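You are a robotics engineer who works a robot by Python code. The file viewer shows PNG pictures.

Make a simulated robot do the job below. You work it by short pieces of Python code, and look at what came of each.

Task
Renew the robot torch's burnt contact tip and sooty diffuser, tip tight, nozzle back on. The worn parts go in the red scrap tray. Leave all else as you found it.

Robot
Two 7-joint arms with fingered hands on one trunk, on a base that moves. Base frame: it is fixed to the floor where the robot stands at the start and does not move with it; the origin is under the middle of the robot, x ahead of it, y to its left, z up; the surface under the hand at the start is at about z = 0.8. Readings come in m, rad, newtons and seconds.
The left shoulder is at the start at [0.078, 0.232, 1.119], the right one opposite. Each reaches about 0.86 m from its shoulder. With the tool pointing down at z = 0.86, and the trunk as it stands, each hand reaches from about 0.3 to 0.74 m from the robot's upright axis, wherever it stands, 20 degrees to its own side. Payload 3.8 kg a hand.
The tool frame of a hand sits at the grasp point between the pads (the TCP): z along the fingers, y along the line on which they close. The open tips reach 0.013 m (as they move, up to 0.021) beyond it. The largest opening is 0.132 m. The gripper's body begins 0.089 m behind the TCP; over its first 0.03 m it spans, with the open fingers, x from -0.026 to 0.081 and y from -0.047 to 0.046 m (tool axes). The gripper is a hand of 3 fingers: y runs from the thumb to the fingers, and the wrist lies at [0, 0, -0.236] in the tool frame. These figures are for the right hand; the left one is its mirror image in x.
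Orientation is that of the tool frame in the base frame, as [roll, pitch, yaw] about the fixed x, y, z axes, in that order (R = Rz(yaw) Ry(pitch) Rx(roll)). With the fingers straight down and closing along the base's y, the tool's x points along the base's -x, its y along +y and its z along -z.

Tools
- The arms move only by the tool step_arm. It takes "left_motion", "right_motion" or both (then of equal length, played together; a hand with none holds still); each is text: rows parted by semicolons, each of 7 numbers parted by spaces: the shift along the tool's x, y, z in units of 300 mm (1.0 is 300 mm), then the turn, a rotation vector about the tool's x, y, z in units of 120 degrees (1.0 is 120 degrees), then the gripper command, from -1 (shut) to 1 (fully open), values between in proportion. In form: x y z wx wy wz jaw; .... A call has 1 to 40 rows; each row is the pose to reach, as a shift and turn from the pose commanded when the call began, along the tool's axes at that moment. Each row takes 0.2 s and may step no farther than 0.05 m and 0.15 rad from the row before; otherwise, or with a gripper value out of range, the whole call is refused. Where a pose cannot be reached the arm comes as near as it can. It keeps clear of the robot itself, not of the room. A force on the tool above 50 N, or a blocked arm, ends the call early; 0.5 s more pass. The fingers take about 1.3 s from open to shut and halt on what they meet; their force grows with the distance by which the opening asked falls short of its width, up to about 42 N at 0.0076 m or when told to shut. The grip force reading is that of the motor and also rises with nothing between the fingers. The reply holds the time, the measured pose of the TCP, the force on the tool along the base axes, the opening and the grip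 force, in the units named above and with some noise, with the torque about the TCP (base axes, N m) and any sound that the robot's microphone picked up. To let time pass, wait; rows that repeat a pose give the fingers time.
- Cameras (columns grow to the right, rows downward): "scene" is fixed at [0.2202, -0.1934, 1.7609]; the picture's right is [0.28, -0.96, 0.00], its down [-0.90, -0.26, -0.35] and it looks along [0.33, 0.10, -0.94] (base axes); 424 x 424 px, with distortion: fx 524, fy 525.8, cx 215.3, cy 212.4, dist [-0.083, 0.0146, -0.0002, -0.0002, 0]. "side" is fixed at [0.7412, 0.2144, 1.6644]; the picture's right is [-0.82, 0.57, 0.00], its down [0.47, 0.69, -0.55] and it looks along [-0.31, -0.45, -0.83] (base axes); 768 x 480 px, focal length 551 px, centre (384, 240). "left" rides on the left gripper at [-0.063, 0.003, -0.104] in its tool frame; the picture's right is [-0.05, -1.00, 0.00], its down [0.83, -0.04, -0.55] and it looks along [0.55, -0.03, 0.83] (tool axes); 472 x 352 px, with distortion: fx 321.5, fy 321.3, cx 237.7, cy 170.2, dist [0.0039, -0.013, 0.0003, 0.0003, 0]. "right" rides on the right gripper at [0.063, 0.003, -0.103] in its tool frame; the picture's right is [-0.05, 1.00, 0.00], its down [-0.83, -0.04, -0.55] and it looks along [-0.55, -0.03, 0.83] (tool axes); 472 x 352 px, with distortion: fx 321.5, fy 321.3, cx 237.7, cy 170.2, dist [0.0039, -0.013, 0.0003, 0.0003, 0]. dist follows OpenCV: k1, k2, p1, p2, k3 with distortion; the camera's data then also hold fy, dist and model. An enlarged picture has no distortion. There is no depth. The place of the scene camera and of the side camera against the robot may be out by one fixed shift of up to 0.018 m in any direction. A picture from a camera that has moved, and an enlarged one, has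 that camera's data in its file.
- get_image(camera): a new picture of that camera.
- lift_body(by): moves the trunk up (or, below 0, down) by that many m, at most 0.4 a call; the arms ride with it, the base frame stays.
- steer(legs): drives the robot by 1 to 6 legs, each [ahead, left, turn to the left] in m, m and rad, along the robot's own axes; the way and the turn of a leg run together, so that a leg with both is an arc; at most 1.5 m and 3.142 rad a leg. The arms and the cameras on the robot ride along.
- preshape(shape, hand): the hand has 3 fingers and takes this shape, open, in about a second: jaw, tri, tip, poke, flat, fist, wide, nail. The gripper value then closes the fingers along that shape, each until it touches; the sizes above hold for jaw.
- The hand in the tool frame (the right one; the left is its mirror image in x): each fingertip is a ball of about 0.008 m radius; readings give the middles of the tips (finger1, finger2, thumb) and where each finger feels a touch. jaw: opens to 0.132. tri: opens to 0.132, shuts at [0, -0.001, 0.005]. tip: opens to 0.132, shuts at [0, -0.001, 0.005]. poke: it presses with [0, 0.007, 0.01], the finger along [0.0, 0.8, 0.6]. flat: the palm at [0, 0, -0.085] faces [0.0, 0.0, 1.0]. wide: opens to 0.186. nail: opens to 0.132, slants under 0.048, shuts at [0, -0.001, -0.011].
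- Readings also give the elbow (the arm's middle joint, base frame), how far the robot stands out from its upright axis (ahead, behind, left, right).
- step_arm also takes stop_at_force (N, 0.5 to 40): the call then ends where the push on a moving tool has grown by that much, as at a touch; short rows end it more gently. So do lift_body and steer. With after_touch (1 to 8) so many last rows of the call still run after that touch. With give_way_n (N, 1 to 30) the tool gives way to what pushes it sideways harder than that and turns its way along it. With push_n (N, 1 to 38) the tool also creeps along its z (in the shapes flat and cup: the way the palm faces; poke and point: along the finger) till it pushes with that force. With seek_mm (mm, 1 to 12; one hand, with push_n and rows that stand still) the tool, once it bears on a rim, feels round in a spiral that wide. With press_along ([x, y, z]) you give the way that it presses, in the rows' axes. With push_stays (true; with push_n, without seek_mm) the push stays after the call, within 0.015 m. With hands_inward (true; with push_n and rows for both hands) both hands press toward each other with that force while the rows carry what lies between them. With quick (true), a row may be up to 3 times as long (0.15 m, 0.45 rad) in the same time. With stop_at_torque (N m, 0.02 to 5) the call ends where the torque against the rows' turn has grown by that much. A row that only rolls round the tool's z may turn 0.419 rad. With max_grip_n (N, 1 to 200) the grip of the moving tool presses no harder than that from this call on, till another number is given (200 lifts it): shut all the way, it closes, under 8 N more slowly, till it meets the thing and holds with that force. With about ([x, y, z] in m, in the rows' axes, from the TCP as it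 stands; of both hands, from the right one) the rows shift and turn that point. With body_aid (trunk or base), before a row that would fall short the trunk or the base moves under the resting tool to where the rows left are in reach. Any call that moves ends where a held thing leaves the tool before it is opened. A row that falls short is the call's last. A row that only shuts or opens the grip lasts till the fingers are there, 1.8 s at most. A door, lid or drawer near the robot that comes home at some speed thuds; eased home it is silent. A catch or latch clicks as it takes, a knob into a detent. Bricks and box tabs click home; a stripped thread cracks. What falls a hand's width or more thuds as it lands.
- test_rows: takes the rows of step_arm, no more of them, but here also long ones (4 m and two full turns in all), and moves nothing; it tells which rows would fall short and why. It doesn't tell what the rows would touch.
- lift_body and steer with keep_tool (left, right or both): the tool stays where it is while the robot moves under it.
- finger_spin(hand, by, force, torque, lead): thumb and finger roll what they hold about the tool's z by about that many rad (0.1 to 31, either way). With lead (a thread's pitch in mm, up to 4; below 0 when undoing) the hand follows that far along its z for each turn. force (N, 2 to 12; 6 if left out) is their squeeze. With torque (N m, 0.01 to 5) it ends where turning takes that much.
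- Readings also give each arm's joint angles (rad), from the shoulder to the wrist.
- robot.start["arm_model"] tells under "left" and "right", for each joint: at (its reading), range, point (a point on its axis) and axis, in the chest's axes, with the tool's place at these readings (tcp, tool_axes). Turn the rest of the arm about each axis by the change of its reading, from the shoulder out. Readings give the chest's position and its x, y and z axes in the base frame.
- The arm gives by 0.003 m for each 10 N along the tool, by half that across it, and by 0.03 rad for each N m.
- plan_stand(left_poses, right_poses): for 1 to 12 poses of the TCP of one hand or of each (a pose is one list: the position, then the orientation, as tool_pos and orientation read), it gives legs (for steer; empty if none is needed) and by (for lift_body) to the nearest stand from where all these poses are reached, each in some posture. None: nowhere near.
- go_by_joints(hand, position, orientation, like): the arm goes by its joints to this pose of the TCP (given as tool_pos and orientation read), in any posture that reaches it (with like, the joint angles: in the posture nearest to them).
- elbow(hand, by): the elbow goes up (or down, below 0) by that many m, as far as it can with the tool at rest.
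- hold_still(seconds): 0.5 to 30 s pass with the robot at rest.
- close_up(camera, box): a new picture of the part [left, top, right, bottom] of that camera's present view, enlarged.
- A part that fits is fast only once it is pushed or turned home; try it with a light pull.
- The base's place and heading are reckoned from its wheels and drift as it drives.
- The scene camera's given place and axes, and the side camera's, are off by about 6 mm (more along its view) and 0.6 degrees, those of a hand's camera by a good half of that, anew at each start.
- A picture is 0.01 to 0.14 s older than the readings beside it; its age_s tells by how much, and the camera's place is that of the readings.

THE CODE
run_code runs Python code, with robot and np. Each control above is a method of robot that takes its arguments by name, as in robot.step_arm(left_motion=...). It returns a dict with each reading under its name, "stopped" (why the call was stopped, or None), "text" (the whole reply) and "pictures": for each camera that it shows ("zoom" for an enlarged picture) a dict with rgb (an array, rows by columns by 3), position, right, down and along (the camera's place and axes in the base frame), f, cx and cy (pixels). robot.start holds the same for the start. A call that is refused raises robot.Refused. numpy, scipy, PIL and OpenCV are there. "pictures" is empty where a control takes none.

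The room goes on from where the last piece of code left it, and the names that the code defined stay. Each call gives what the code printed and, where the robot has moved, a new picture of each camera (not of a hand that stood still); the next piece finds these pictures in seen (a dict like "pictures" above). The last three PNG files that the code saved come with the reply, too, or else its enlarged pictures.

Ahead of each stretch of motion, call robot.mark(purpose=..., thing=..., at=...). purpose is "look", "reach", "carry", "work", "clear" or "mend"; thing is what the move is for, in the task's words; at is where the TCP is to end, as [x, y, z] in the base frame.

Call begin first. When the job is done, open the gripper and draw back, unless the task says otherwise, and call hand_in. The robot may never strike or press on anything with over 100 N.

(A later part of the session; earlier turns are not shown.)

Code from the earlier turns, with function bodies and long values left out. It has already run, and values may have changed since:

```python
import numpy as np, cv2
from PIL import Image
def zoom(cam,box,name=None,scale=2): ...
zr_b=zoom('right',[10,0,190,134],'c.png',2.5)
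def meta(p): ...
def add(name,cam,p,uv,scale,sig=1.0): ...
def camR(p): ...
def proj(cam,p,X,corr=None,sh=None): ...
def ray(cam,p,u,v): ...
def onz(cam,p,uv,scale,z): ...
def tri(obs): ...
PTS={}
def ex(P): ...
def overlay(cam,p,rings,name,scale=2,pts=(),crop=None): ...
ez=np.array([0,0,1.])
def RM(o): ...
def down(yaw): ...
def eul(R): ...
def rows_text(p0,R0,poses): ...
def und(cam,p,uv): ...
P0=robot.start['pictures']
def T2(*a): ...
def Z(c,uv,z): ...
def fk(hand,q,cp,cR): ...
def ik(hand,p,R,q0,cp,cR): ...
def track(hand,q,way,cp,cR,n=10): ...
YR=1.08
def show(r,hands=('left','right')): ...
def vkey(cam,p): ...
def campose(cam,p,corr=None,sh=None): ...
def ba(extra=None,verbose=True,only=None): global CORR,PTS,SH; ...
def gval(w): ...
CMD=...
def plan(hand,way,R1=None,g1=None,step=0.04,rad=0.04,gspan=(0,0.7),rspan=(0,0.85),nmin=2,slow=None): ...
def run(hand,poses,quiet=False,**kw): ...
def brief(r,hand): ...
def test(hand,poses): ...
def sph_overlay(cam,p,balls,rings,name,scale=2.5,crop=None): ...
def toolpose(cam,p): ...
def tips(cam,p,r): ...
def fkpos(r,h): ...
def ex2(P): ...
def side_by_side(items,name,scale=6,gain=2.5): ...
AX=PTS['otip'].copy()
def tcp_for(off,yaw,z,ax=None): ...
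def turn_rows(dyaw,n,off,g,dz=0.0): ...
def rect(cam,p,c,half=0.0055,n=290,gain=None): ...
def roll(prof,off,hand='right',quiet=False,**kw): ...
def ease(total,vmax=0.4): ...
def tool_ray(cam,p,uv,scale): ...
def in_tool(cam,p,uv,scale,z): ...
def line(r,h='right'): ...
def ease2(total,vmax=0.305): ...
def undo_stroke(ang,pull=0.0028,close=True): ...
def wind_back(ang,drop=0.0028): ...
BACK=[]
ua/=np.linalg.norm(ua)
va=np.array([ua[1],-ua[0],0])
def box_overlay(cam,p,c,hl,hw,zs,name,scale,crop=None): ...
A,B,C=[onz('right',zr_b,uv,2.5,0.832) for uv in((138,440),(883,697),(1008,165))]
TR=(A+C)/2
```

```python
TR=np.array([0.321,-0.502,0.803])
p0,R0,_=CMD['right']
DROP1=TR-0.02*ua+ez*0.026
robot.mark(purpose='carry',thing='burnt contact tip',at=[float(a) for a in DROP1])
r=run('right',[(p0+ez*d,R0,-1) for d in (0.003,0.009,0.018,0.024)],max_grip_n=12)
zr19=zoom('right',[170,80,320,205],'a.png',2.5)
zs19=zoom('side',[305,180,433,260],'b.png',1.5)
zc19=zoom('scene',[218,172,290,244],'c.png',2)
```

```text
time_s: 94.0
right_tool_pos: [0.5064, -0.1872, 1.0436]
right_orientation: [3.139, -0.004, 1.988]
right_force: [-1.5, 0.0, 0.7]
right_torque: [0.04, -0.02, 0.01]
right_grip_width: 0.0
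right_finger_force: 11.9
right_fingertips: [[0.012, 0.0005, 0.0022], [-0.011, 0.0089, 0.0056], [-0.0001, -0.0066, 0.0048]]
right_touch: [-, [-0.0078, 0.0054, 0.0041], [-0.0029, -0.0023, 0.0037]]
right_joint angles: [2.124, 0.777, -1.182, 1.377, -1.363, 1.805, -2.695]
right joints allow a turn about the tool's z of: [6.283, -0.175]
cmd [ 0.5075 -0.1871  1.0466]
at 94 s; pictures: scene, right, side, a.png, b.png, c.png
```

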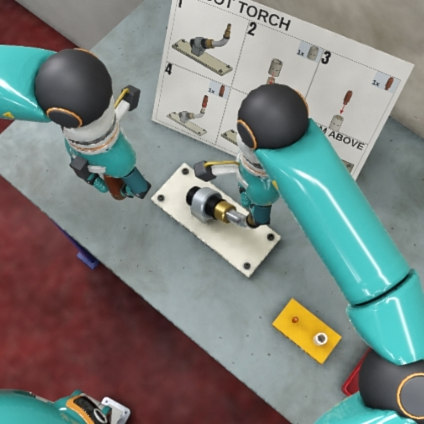

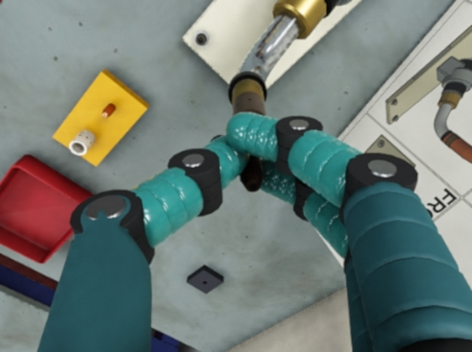

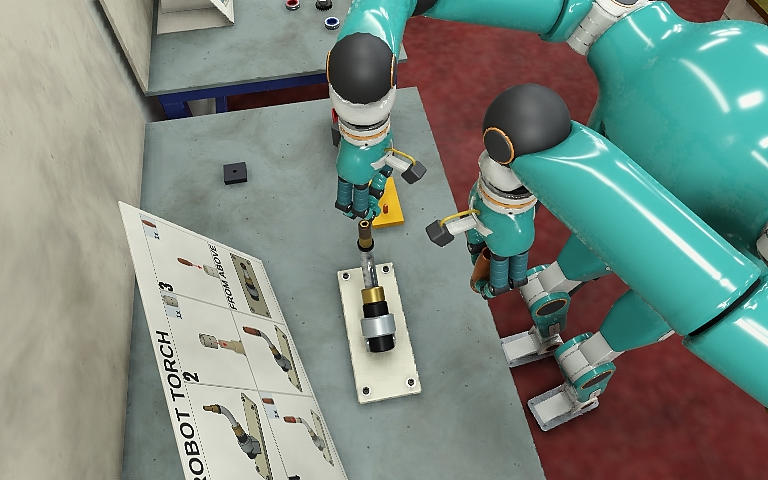

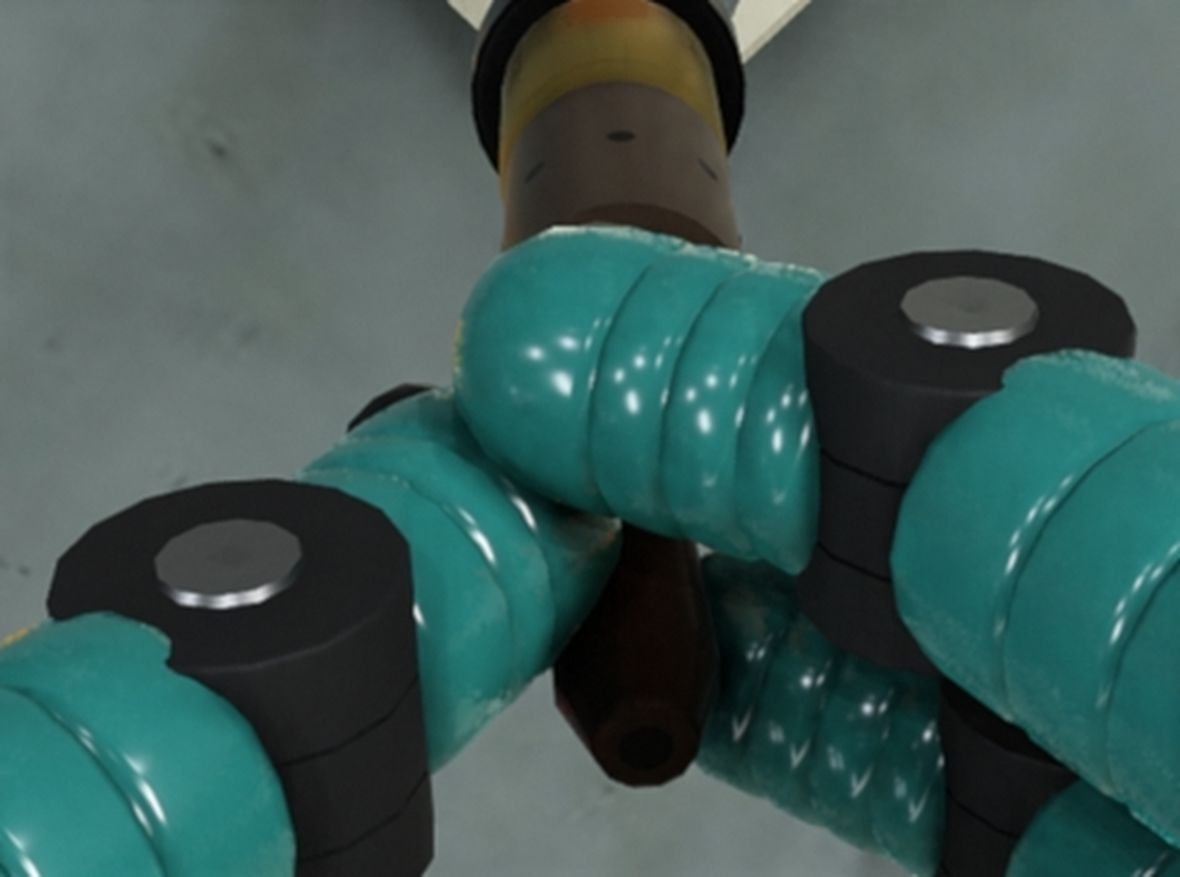

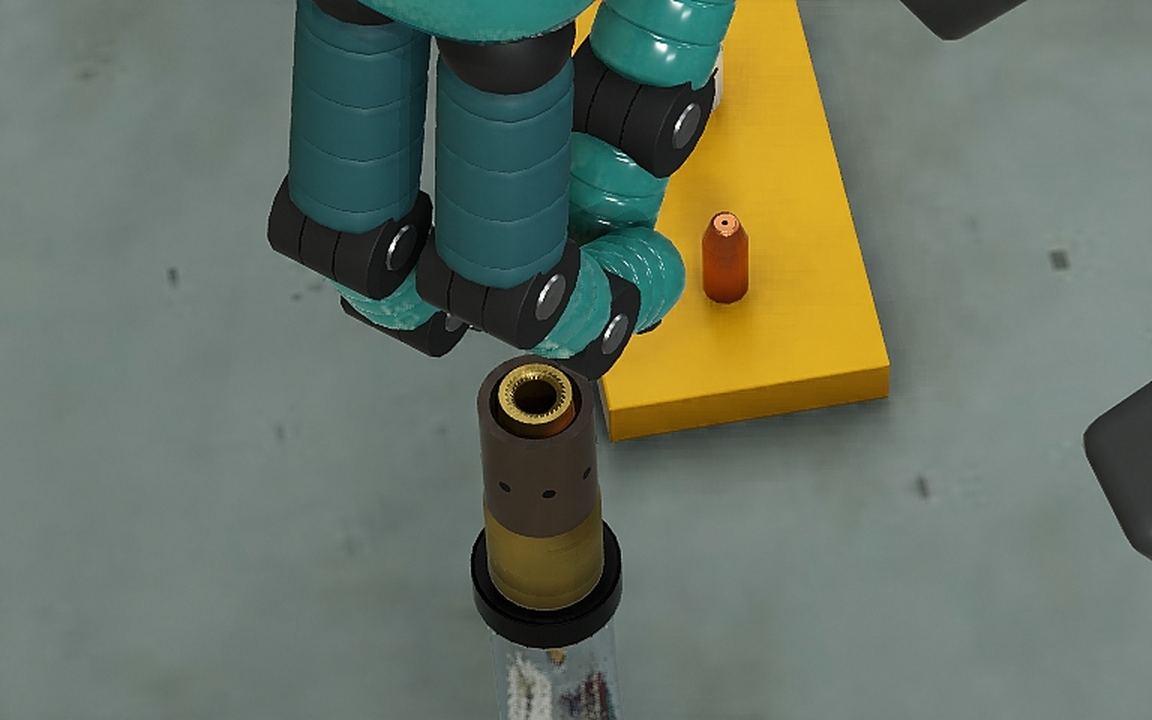

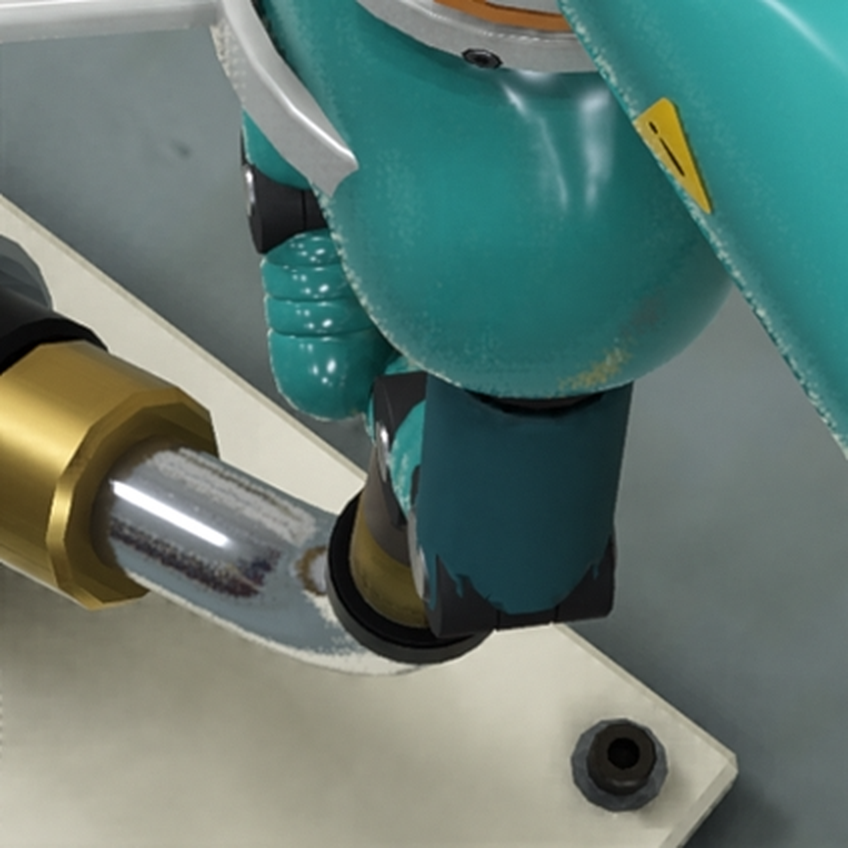

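```python
Y2=YR+np.pi; R2=down(Y2)
DROP1=TR-0.022*ua+ez*0.028
p0=CMD['right'][0]
ps=plan('right',[[p0[0]-0.06,p0[1]-0.10,1.05],[DROP1[0],DROP1[1],0.93],DROP1],R1=R2,step=0.042,rad=[0.08,0.07],rspan=(0,0.7))
for p,_,g in ps: print(p)
print(robot.test_rows(right_motion=rows_text(CMD['right'][0],CMD['right'][1],ps))['text'])
```

```text
[ 0.5025 -0.1955  1.0469]
[ 0.4892 -0.2176  1.0476]
[ 0.4685 -0.2522  1.0466]
[ 0.4482 -0.2866  1.0411]
[ 0.4285 -0.3204  1.0309]
[ 0.4096 -0.3529  1.0164]
[ 0.3912 -0.385   1.0001]
[ 0.3728 -0.417   0.9837]
[ 0.3544 -0.449   0.9674]
[ 0.3362 -0.4805  0.95  ]
[ 0.3214 -0.5063  0.923 ]
[ 0.3135 -0.52    0.8862]
[ 0.3122 -0.5222  0.8564]
[ 0.3122 -0.5222  0.8379]
[ 0.3122 -0.5222  0.831 ]
every row is in reach
right fingertips at the last pose, as now bent (base frame): [[0.317, -0.51, 0.826], [0.315, -0.536, 0.822], [0.305, -0.517, 0.824]]
at 94 s; pictures: scene, side
```

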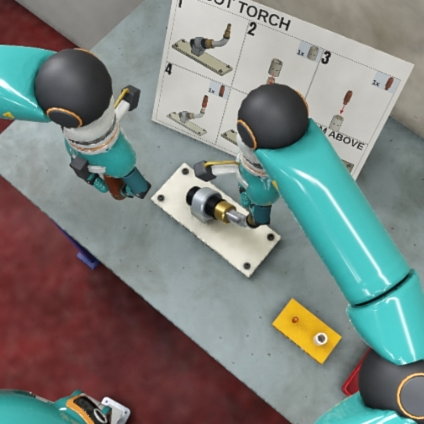

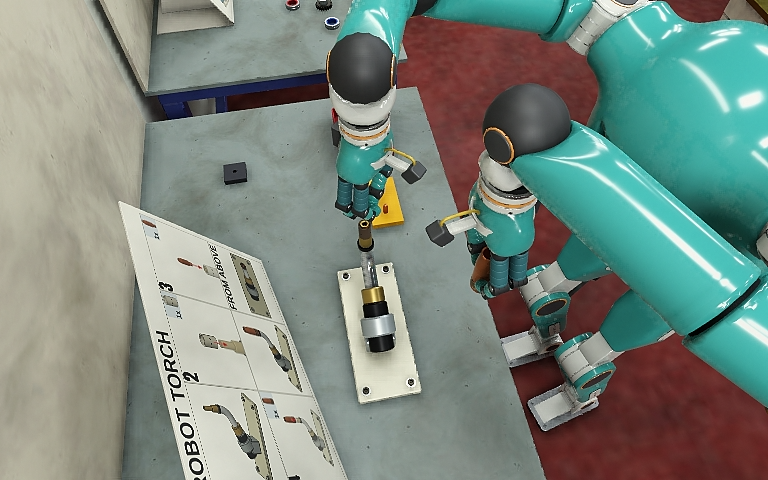

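```python
r=run('right',ps)
zr20=zoom('right',[170,80,320,205],'a.png',2.5); print(toolpose('right',zr20)[0],fkpos(r,'right'))
zs20=zoom('side',[300,80,428,160],'b.png',1.5)
```

```text
time_s: 97.3
right_tool_pos: [0.3107, -0.5208, 0.8297]
right_orientation: [-3.139, -0.002, 1.08]
right_force: [0.1, 0.3, -0.2]
right_torque: [-0.03, -0.03, -0.03]
right_grip_width: 0.0001
right_finger_force: 12.9
right_fingertips: [[0.012, 0.0005, 0.0022], [-0.011, 0.0089, 0.0056], [-0.0005, -0.0079, 0.0026]]
right_touch: [-, [-0.0095, 0.0069, 0.0047], [-0.0012, -0.0022, 0.0038]]
right_joint angles: [1.433, 1.751, -1.307, 1.913, -1.464, 1.208, -2.386]
right joints allow a turn about the tool's z of: [5.236, -0.524]
cmd [ 0.3122 -0.5222  0.831 ]
[ 0.3113 -0.5209  0.8294] [ 0.3124 -0.521   0.8284]
at 97 s; pictures: scene, right, side, a.png, b.png
```

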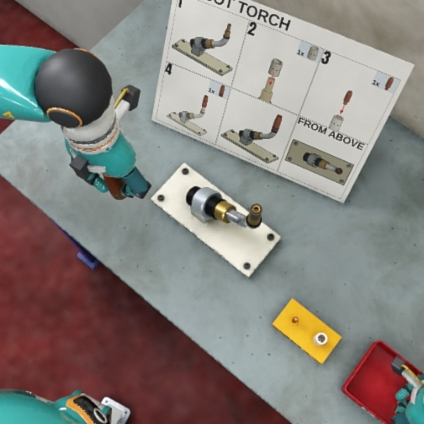

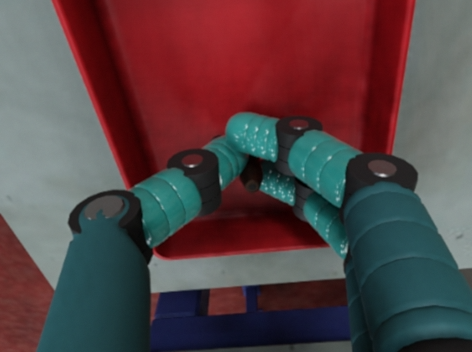

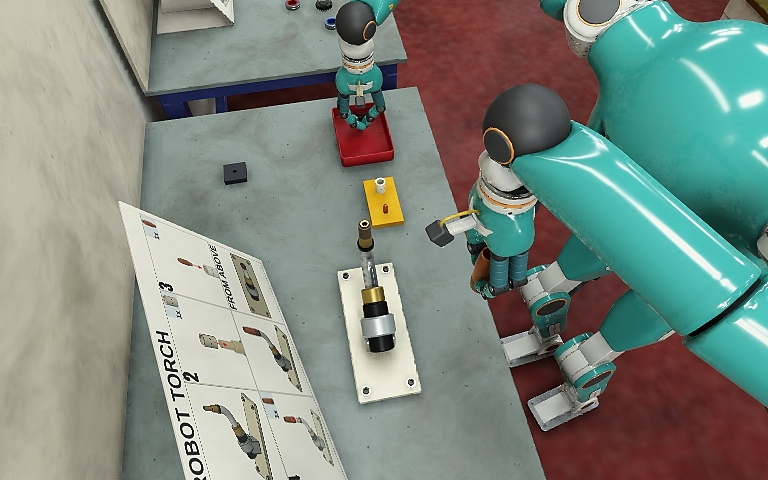

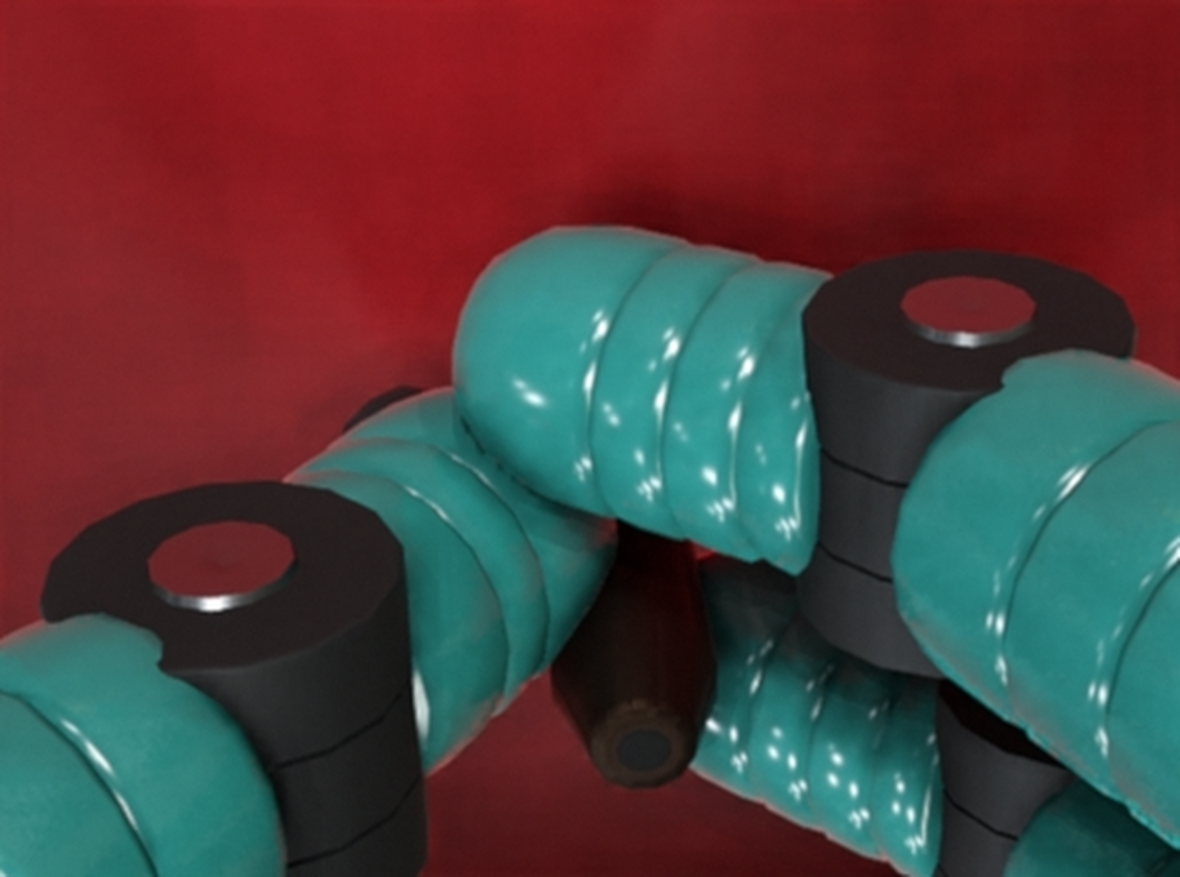

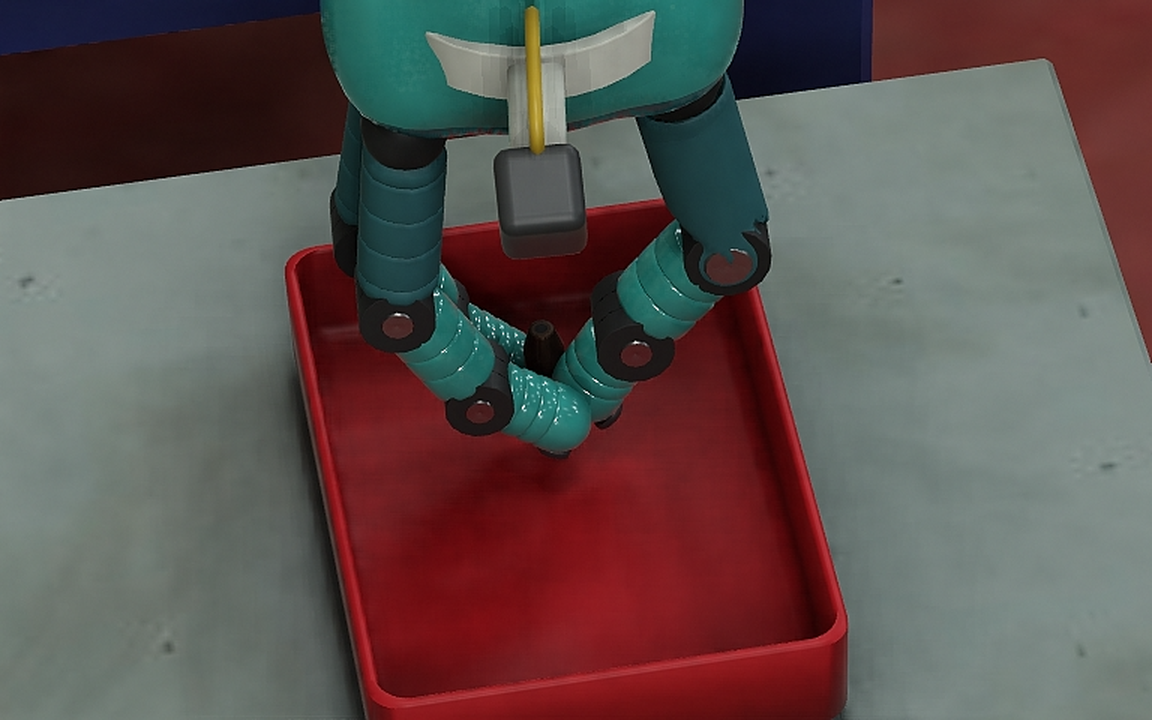

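```python
zs21=zoom('side',[305,190,433,270]); zc21=zoom('scene',[218,180,290,252])
def ax(z): return np.array([AX[0],AX[1],z])
rings=[(ax(0.9993),0.006),(ax(0.9993),0.0032),(ax(0.9972),0.0095),(ax(0.9712),0.0095),(ax(0.950),0.013)]
overlay('side',zs21,rings,'a.png',3,crop=(850,500,1350,1150))
overlay('scene',zc21,rings,'b.png',4,crop=(600,500,1150,1200))
Image.fromarray(cv2.resize(zs21['rgb'],None,fx=3,fy=3,interpolation=cv2.INTER_CUBIC)[500:1150,850:1350]).save('c.png')
```

```text
at 97 s; pictures: a.png, b.png, c.png
```

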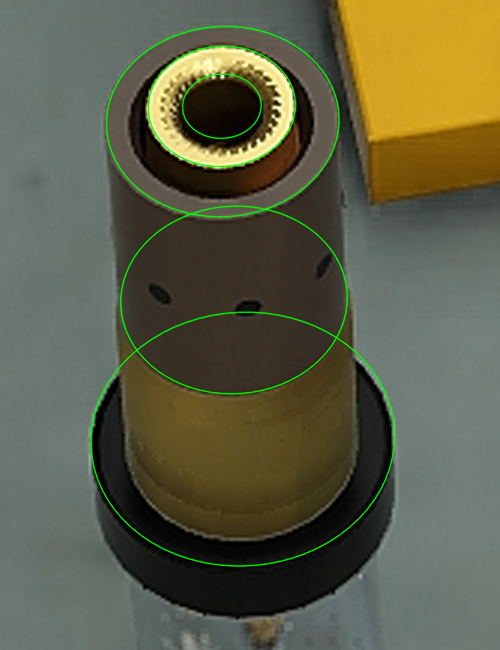

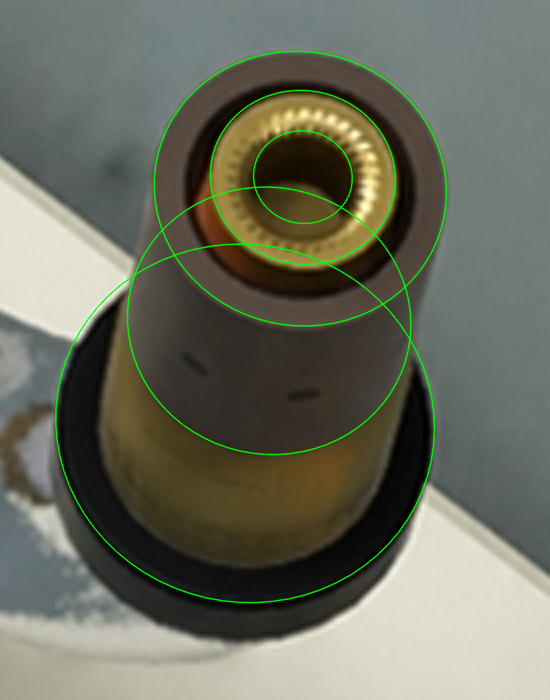

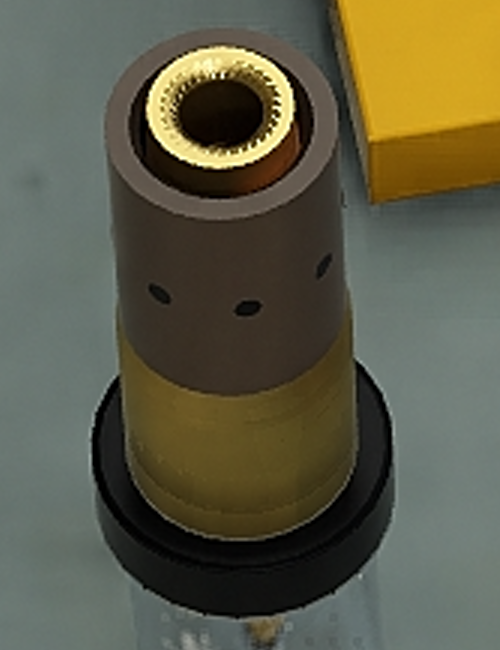

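```python
p0=CMD['right'][0]
robot.mark(purpose='clear',thing='burnt contact tip',at=[float(a) for a in p0])
r=run('right',[(p0,R2,gval(0.026))],quiet=True); line(r)
OFFD=np.array([0,0.0027,0])
GD=tcp_for(OFFD,Y2,0.9935)
robot.mark(purpose='reach',thing='sooty diffuser',at=[float(a) for a in GD])
ps=plan('right',[[p0[0],p0[1],0.92],[GD[0]-0.05,GD[1]-0.085,1.055],[GD[0],GD[1],1.06],GD],g1=gval(0.038),step=0.042,rad=[0.06,0.08,0.035],gspan=(0.15,0.5))
print(np.array([p for p,_,_ in ps]))
r=run('right',ps)
zr22=zoom('right',[170,80,320,205]); tp,tR=toolpose('right',zr22); print(tp,fkpos(r,'right'))
sph_overlay('right',zr22,[],[(ax(0.9992),0.006),(ax(0.997),0.0095),(ax(0.971),0.0095)],'a.png')
```

```text
98.6 None pos [0.3108, -0.5207, 0.8302] F [-0.2, 0.0, 0.1] [-0.24, 0.24, -0.04] Tz -0.01 w 0.0264 0.1 None q7 -2.386 heard None
[[ 0.3122 -0.5222  0.8408]
 [ 0.3124 -0.522   0.8671]
 [ 0.3177 -0.513   0.9064]
 [ 0.3316 -0.4894  0.9363]
 [ 0.3502 -0.4581  0.9551]
 [ 0.3691 -0.4261  0.9725]
 [ 0.3879 -0.3942  0.99  ]
 [ 0.4068 -0.3623  1.0075]
 [ 0.4257 -0.3304  1.0249]
 [ 0.445  -0.2977  1.0404]
 [ 0.465  -0.2639  1.0522]
 [ 0.4856 -0.229   1.0577]
 [ 0.5049 -0.1961  1.0484]
 [ 0.5082 -0.1905  1.0193]
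 [ 0.5082 -0.1905  1.0005]
 [ 0.5082 -0.1905  0.9935]]
time_s: 102.1
right_tool_pos: [0.5083, -0.1901, 0.9912]
right_orientation: [-3.141, -0.002, 1.08]
right_force: [0.5, 0.0, -0.2]
right_torque: [0.0, 0.0, 0.0]
right_grip_width: 0.0353
right_finger_force: 0.1
right_fingertips: [[0.0118, 0.0272, 0.0068], [-0.0119, 0.0257, 0.0057], [-0.0005, -0.0276, 0.0045]]
right_joint angles: [2.033, 0.785, -1.229, 1.438, -1.412, 1.709, -1.78]
right joints allow a turn about the tool's z of: [4.887, -1.222]
cmd [ 0.5082 -0.1905  0.9935]
[ 0.5084 -0.1903  0.9928] [ 0.5091 -0.1907  0.9926]
at 102 s; pictures: scene, right, side, a.png
```

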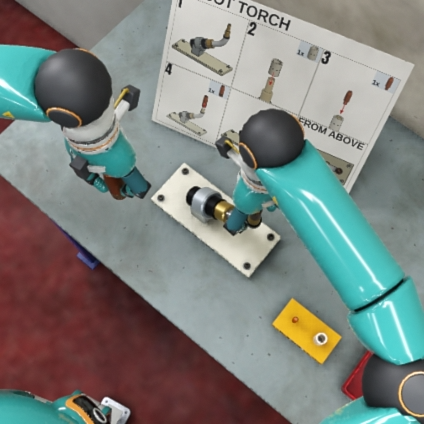

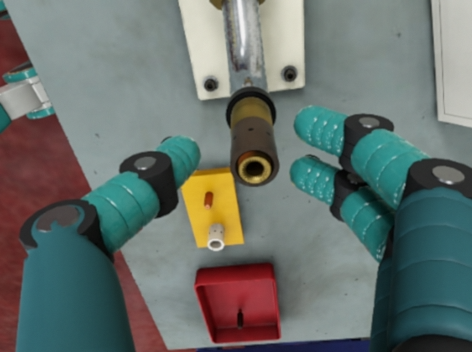

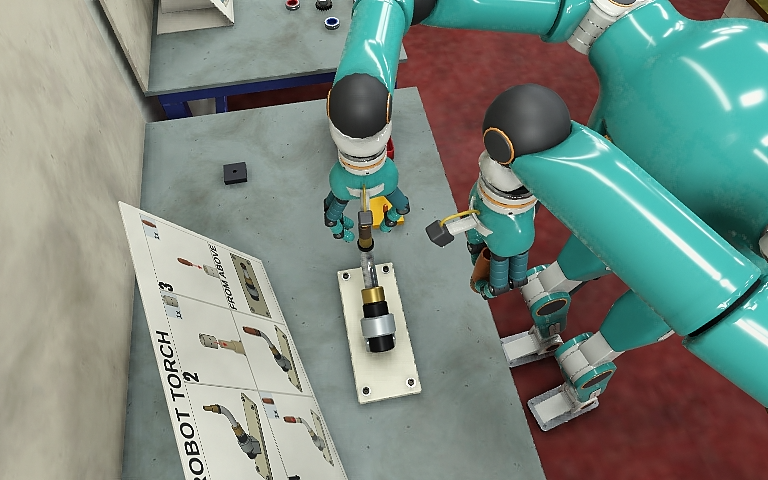

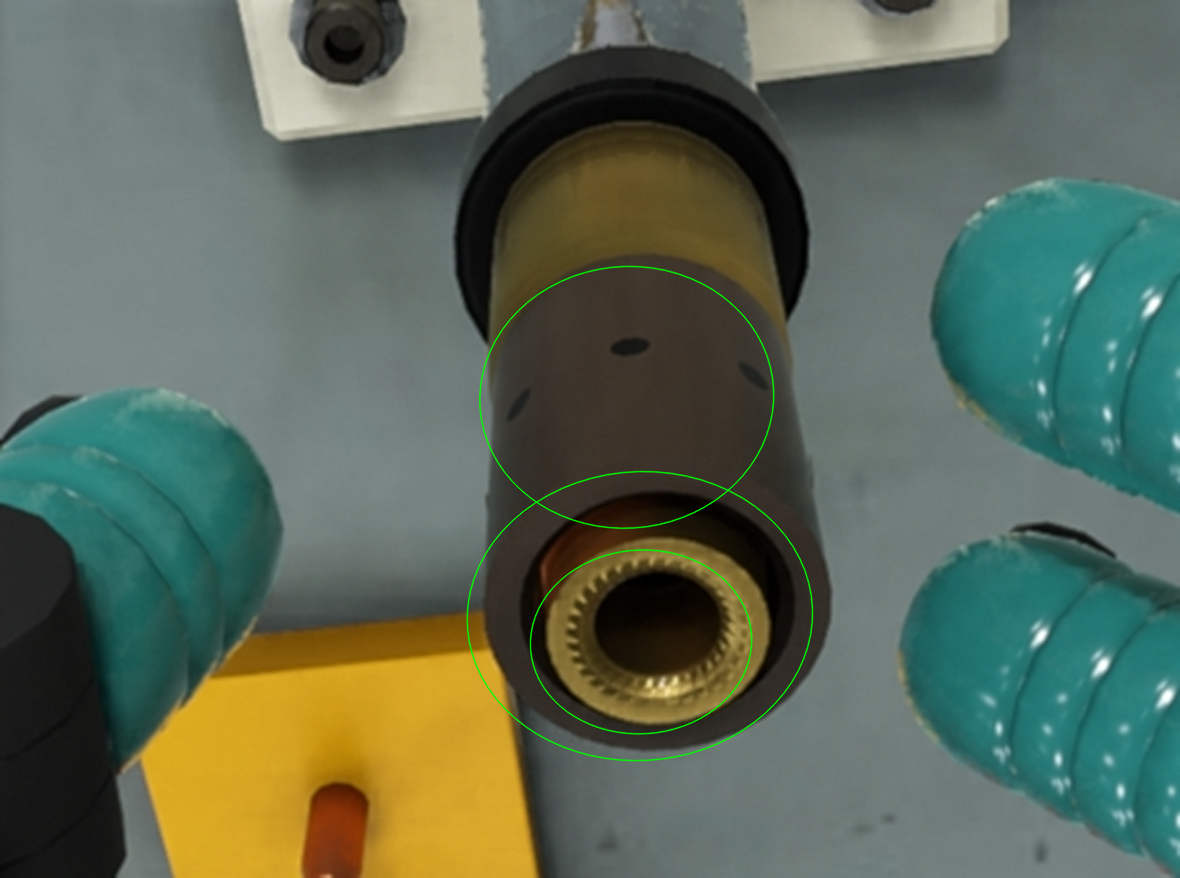

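```python
print(in_tool('right',zr22,(659,630),2.5,-0.0067))
zr22b=zoom('right',[170,160,300,345],'b.png',2.5)
p0=CMD['right'][0]
r=run('right',[(p0,R2,-1)],max_grip_n=14)
zr23=zoom('right',[170,80,320,205],'a.png',2.5)
robot.mark(purpose='work',thing='sooty diffuser',at=[float(a) for a in p0+ez*0.012])
r=run('right',[(p0+ez*0.004*(i+1),R2,-1) for i in range(3)],stop_at_force=12)
zr24=zoom('right',[170,80,320,205],'c.png',2.5)
```

```text
[ 0.0008  0.0036 -0.0067]
time_s: 103.8
right_tool_pos: [0.5082, -0.1901, 0.9917]
right_orientation: [-3.141, -0.002, 1.08]
right_force: [0.7, 0.1, -0.5]
right_mean force: [-0.07, 0.09, 0.28]
right_torque: [0.01, 0.02, 0.04]
right_grip_width: 0.0088
right_finger_force: 13.7
right_fingertips: [[0.0122, 0.0137, 0.0055], [-0.0123, 0.0118, 0.0041], [-0.0006, -0.0124, 0.0046]]
right_touch: [[0.0072, 0.009, 0.005], [-0.0071, 0.0084, 0.0044], [0.0005, -0.006, 0.0042]]
right_joint angles: [2.033, 0.787, -1.229, 1.438, -1.41, 1.709, -1.78]
right joints allow a turn about the tool's z of: [4.887, -1.222]
cmd [ 0.5082 -0.1905  0.9935]
time_s: 104.8
right_tool_pos: [0.5082, -0.1897, 1.0031]
right_orientation: [-3.141, -0.002, 1.08]
right_force: [1.7, -1.7, -0.5]
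right_torque: [0.0, 0.01, 0.0]
right_grip_width: 0.0088
right_finger_force: 14.0
right_fingertips: [[0.0122, 0.0137, 0.0055], [-0.0123, 0.0118, 0.0041], [-0.0006, -0.0124, 0.0046]]
right_touch: [[0.0081, 0.0105, 0.0047], [-0.0066, 0.0092, 0.0044], [0.0012, -0.0055, 0.0045]]
right_joint angles: [2.051, 0.785, -1.222, 1.426, -1.4, 1.726, -1.782]
right joints allow a turn about the tool's z of: [4.887, -1.222]
cmd [ 0.5082 -0.1905  1.0055]
at 105 s; pictures: scene, right, side, b.png, a.png, c.png
```

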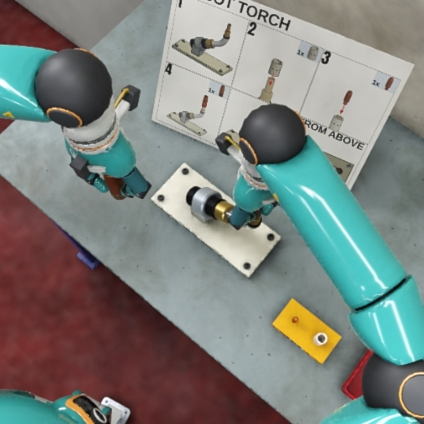

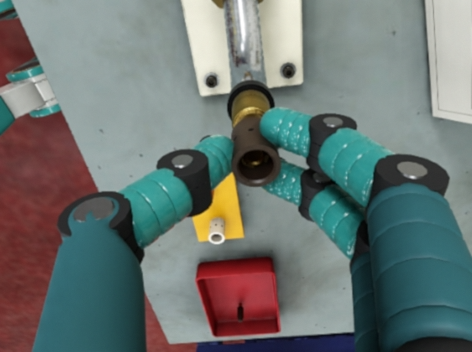

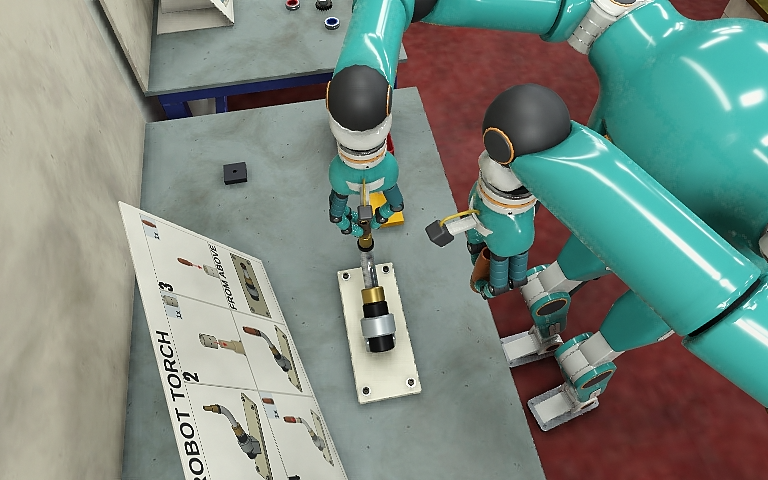

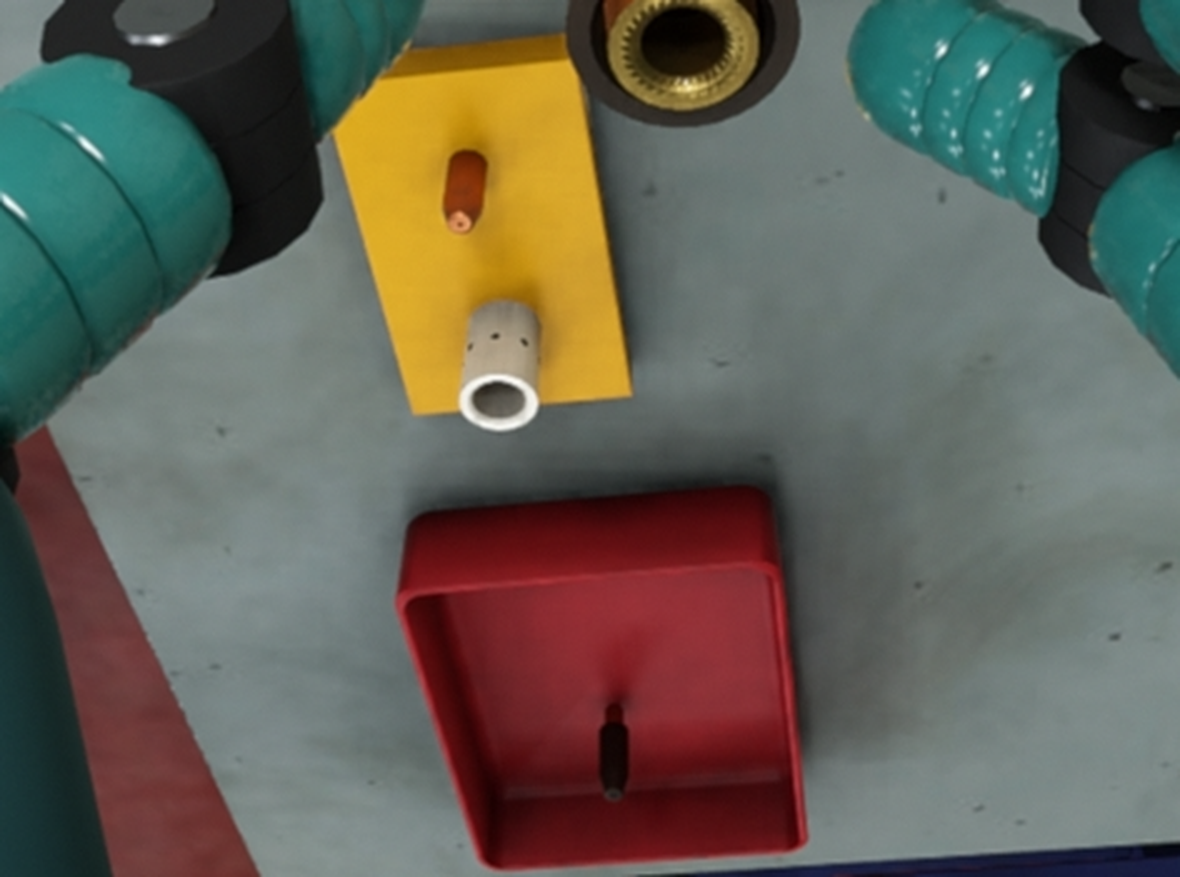

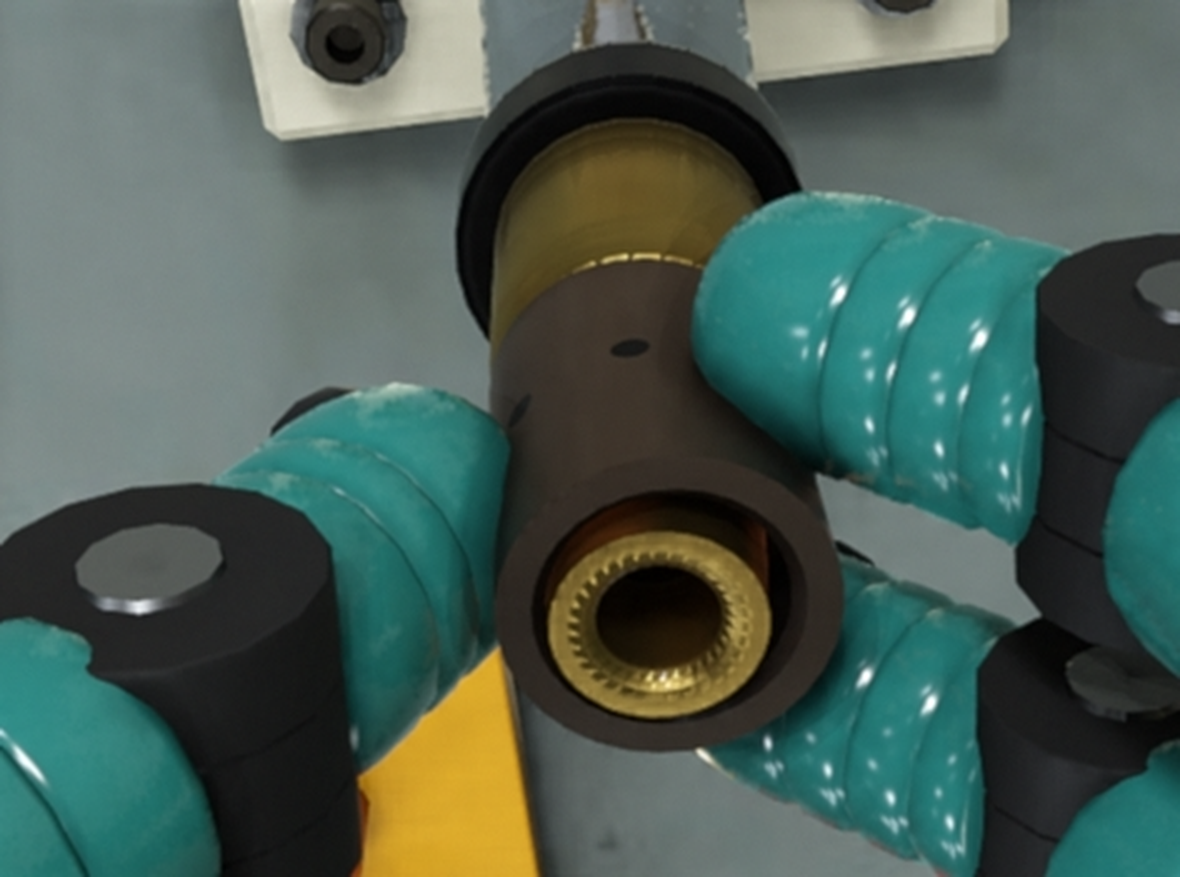

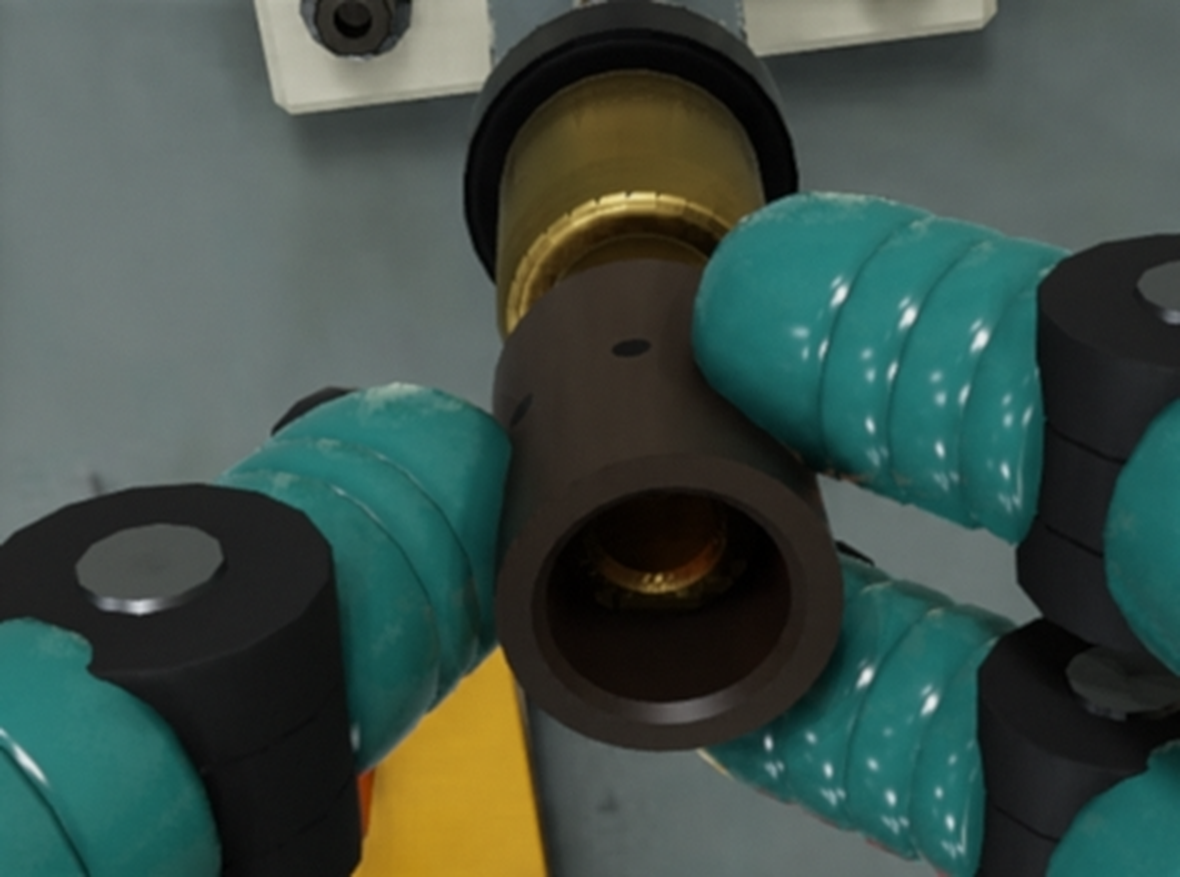

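```python
p0=CMD['right'][0]; DROP2=TR+0.03*ua+ez*0.025
robot.mark(purpose='carry',thing='sooty diffuser',at=[float(a) for a in DROP2])
ps=plan('right',[[p0[0],p0[1],1.065],[DROP2[0],DROP2[1],0.93],DROP2],step=0.04,rad=[0.028,0.07])
print(np.array([p for p,_,_ in ps]))
r=run('right',ps)
zr25=zoom('right',[0,0,472,352],'a.png',2); print(toolpose('right',zr25)[0],fkpos(r,'right'))
zs25=zoom('side',[305,190,433,270],'b.png',1.5); zc25=zoom('scene',[218,180,290,252],'c.png',2)
```

```text
[[ 0.5082 -0.1905  1.0144]
 [ 0.5082 -0.1905  1.0381]
 [ 0.4958 -0.2106  1.0553]
 [ 0.4777 -0.2398  1.0415]
 [ 0.4597 -0.269   1.0277]
 [ 0.4417 -0.2982  1.0138]
 [ 0.4237 -0.3274  0.9999]
 [ 0.4057 -0.3566  0.986 ]
 [ 0.3877 -0.3858  0.9722]
 [ 0.3697 -0.415   0.9583]
 [ 0.3526 -0.4427  0.941 ]
 [ 0.3397 -0.4635  0.9136]
 [ 0.3336 -0.4734  0.8787]
 [ 0.3329 -0.4745  0.8513]
 [ 0.3329 -0.4745  0.8343]
 [ 0.3329 -0.4745  0.828 ]]
time_s: 108.3
right_tool_pos: [0.3335, -0.4742, 0.8251]
right_orientation: [-3.139, -0.002, 1.08]
right_force: [-0.4, 0.5, -0.2]
right_torque: [-0.01, -0.04, 0.02]
right_grip_width: 0.0088
right_finger_force: 13.9
right_fingertips: [[0.0122, 0.0137, 0.0055], [-0.0123, 0.0118, 0.0041], [-0.0006, -0.0124, 0.0046]]
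right_touch: [[0.0084, 0.0106, 0.0055], [-0.0071, 0.008, 0.0055], [0.0007, -0.0064, 0.0048]]
right_joint angles: [1.477, 1.646, -1.312, 1.963, -1.522, 1.243, -2.22]
right joints allow a turn about the tool's z of: [5.236, -0.698]
cmd [ 0.3329 -0.4745  0.828 ]
[ 0.333  -0.4733  0.8273] [ 0.334  -0.4737  0.8275]
at 108 s; pictures: scene, right, side, a.png, b.png, c.png
```

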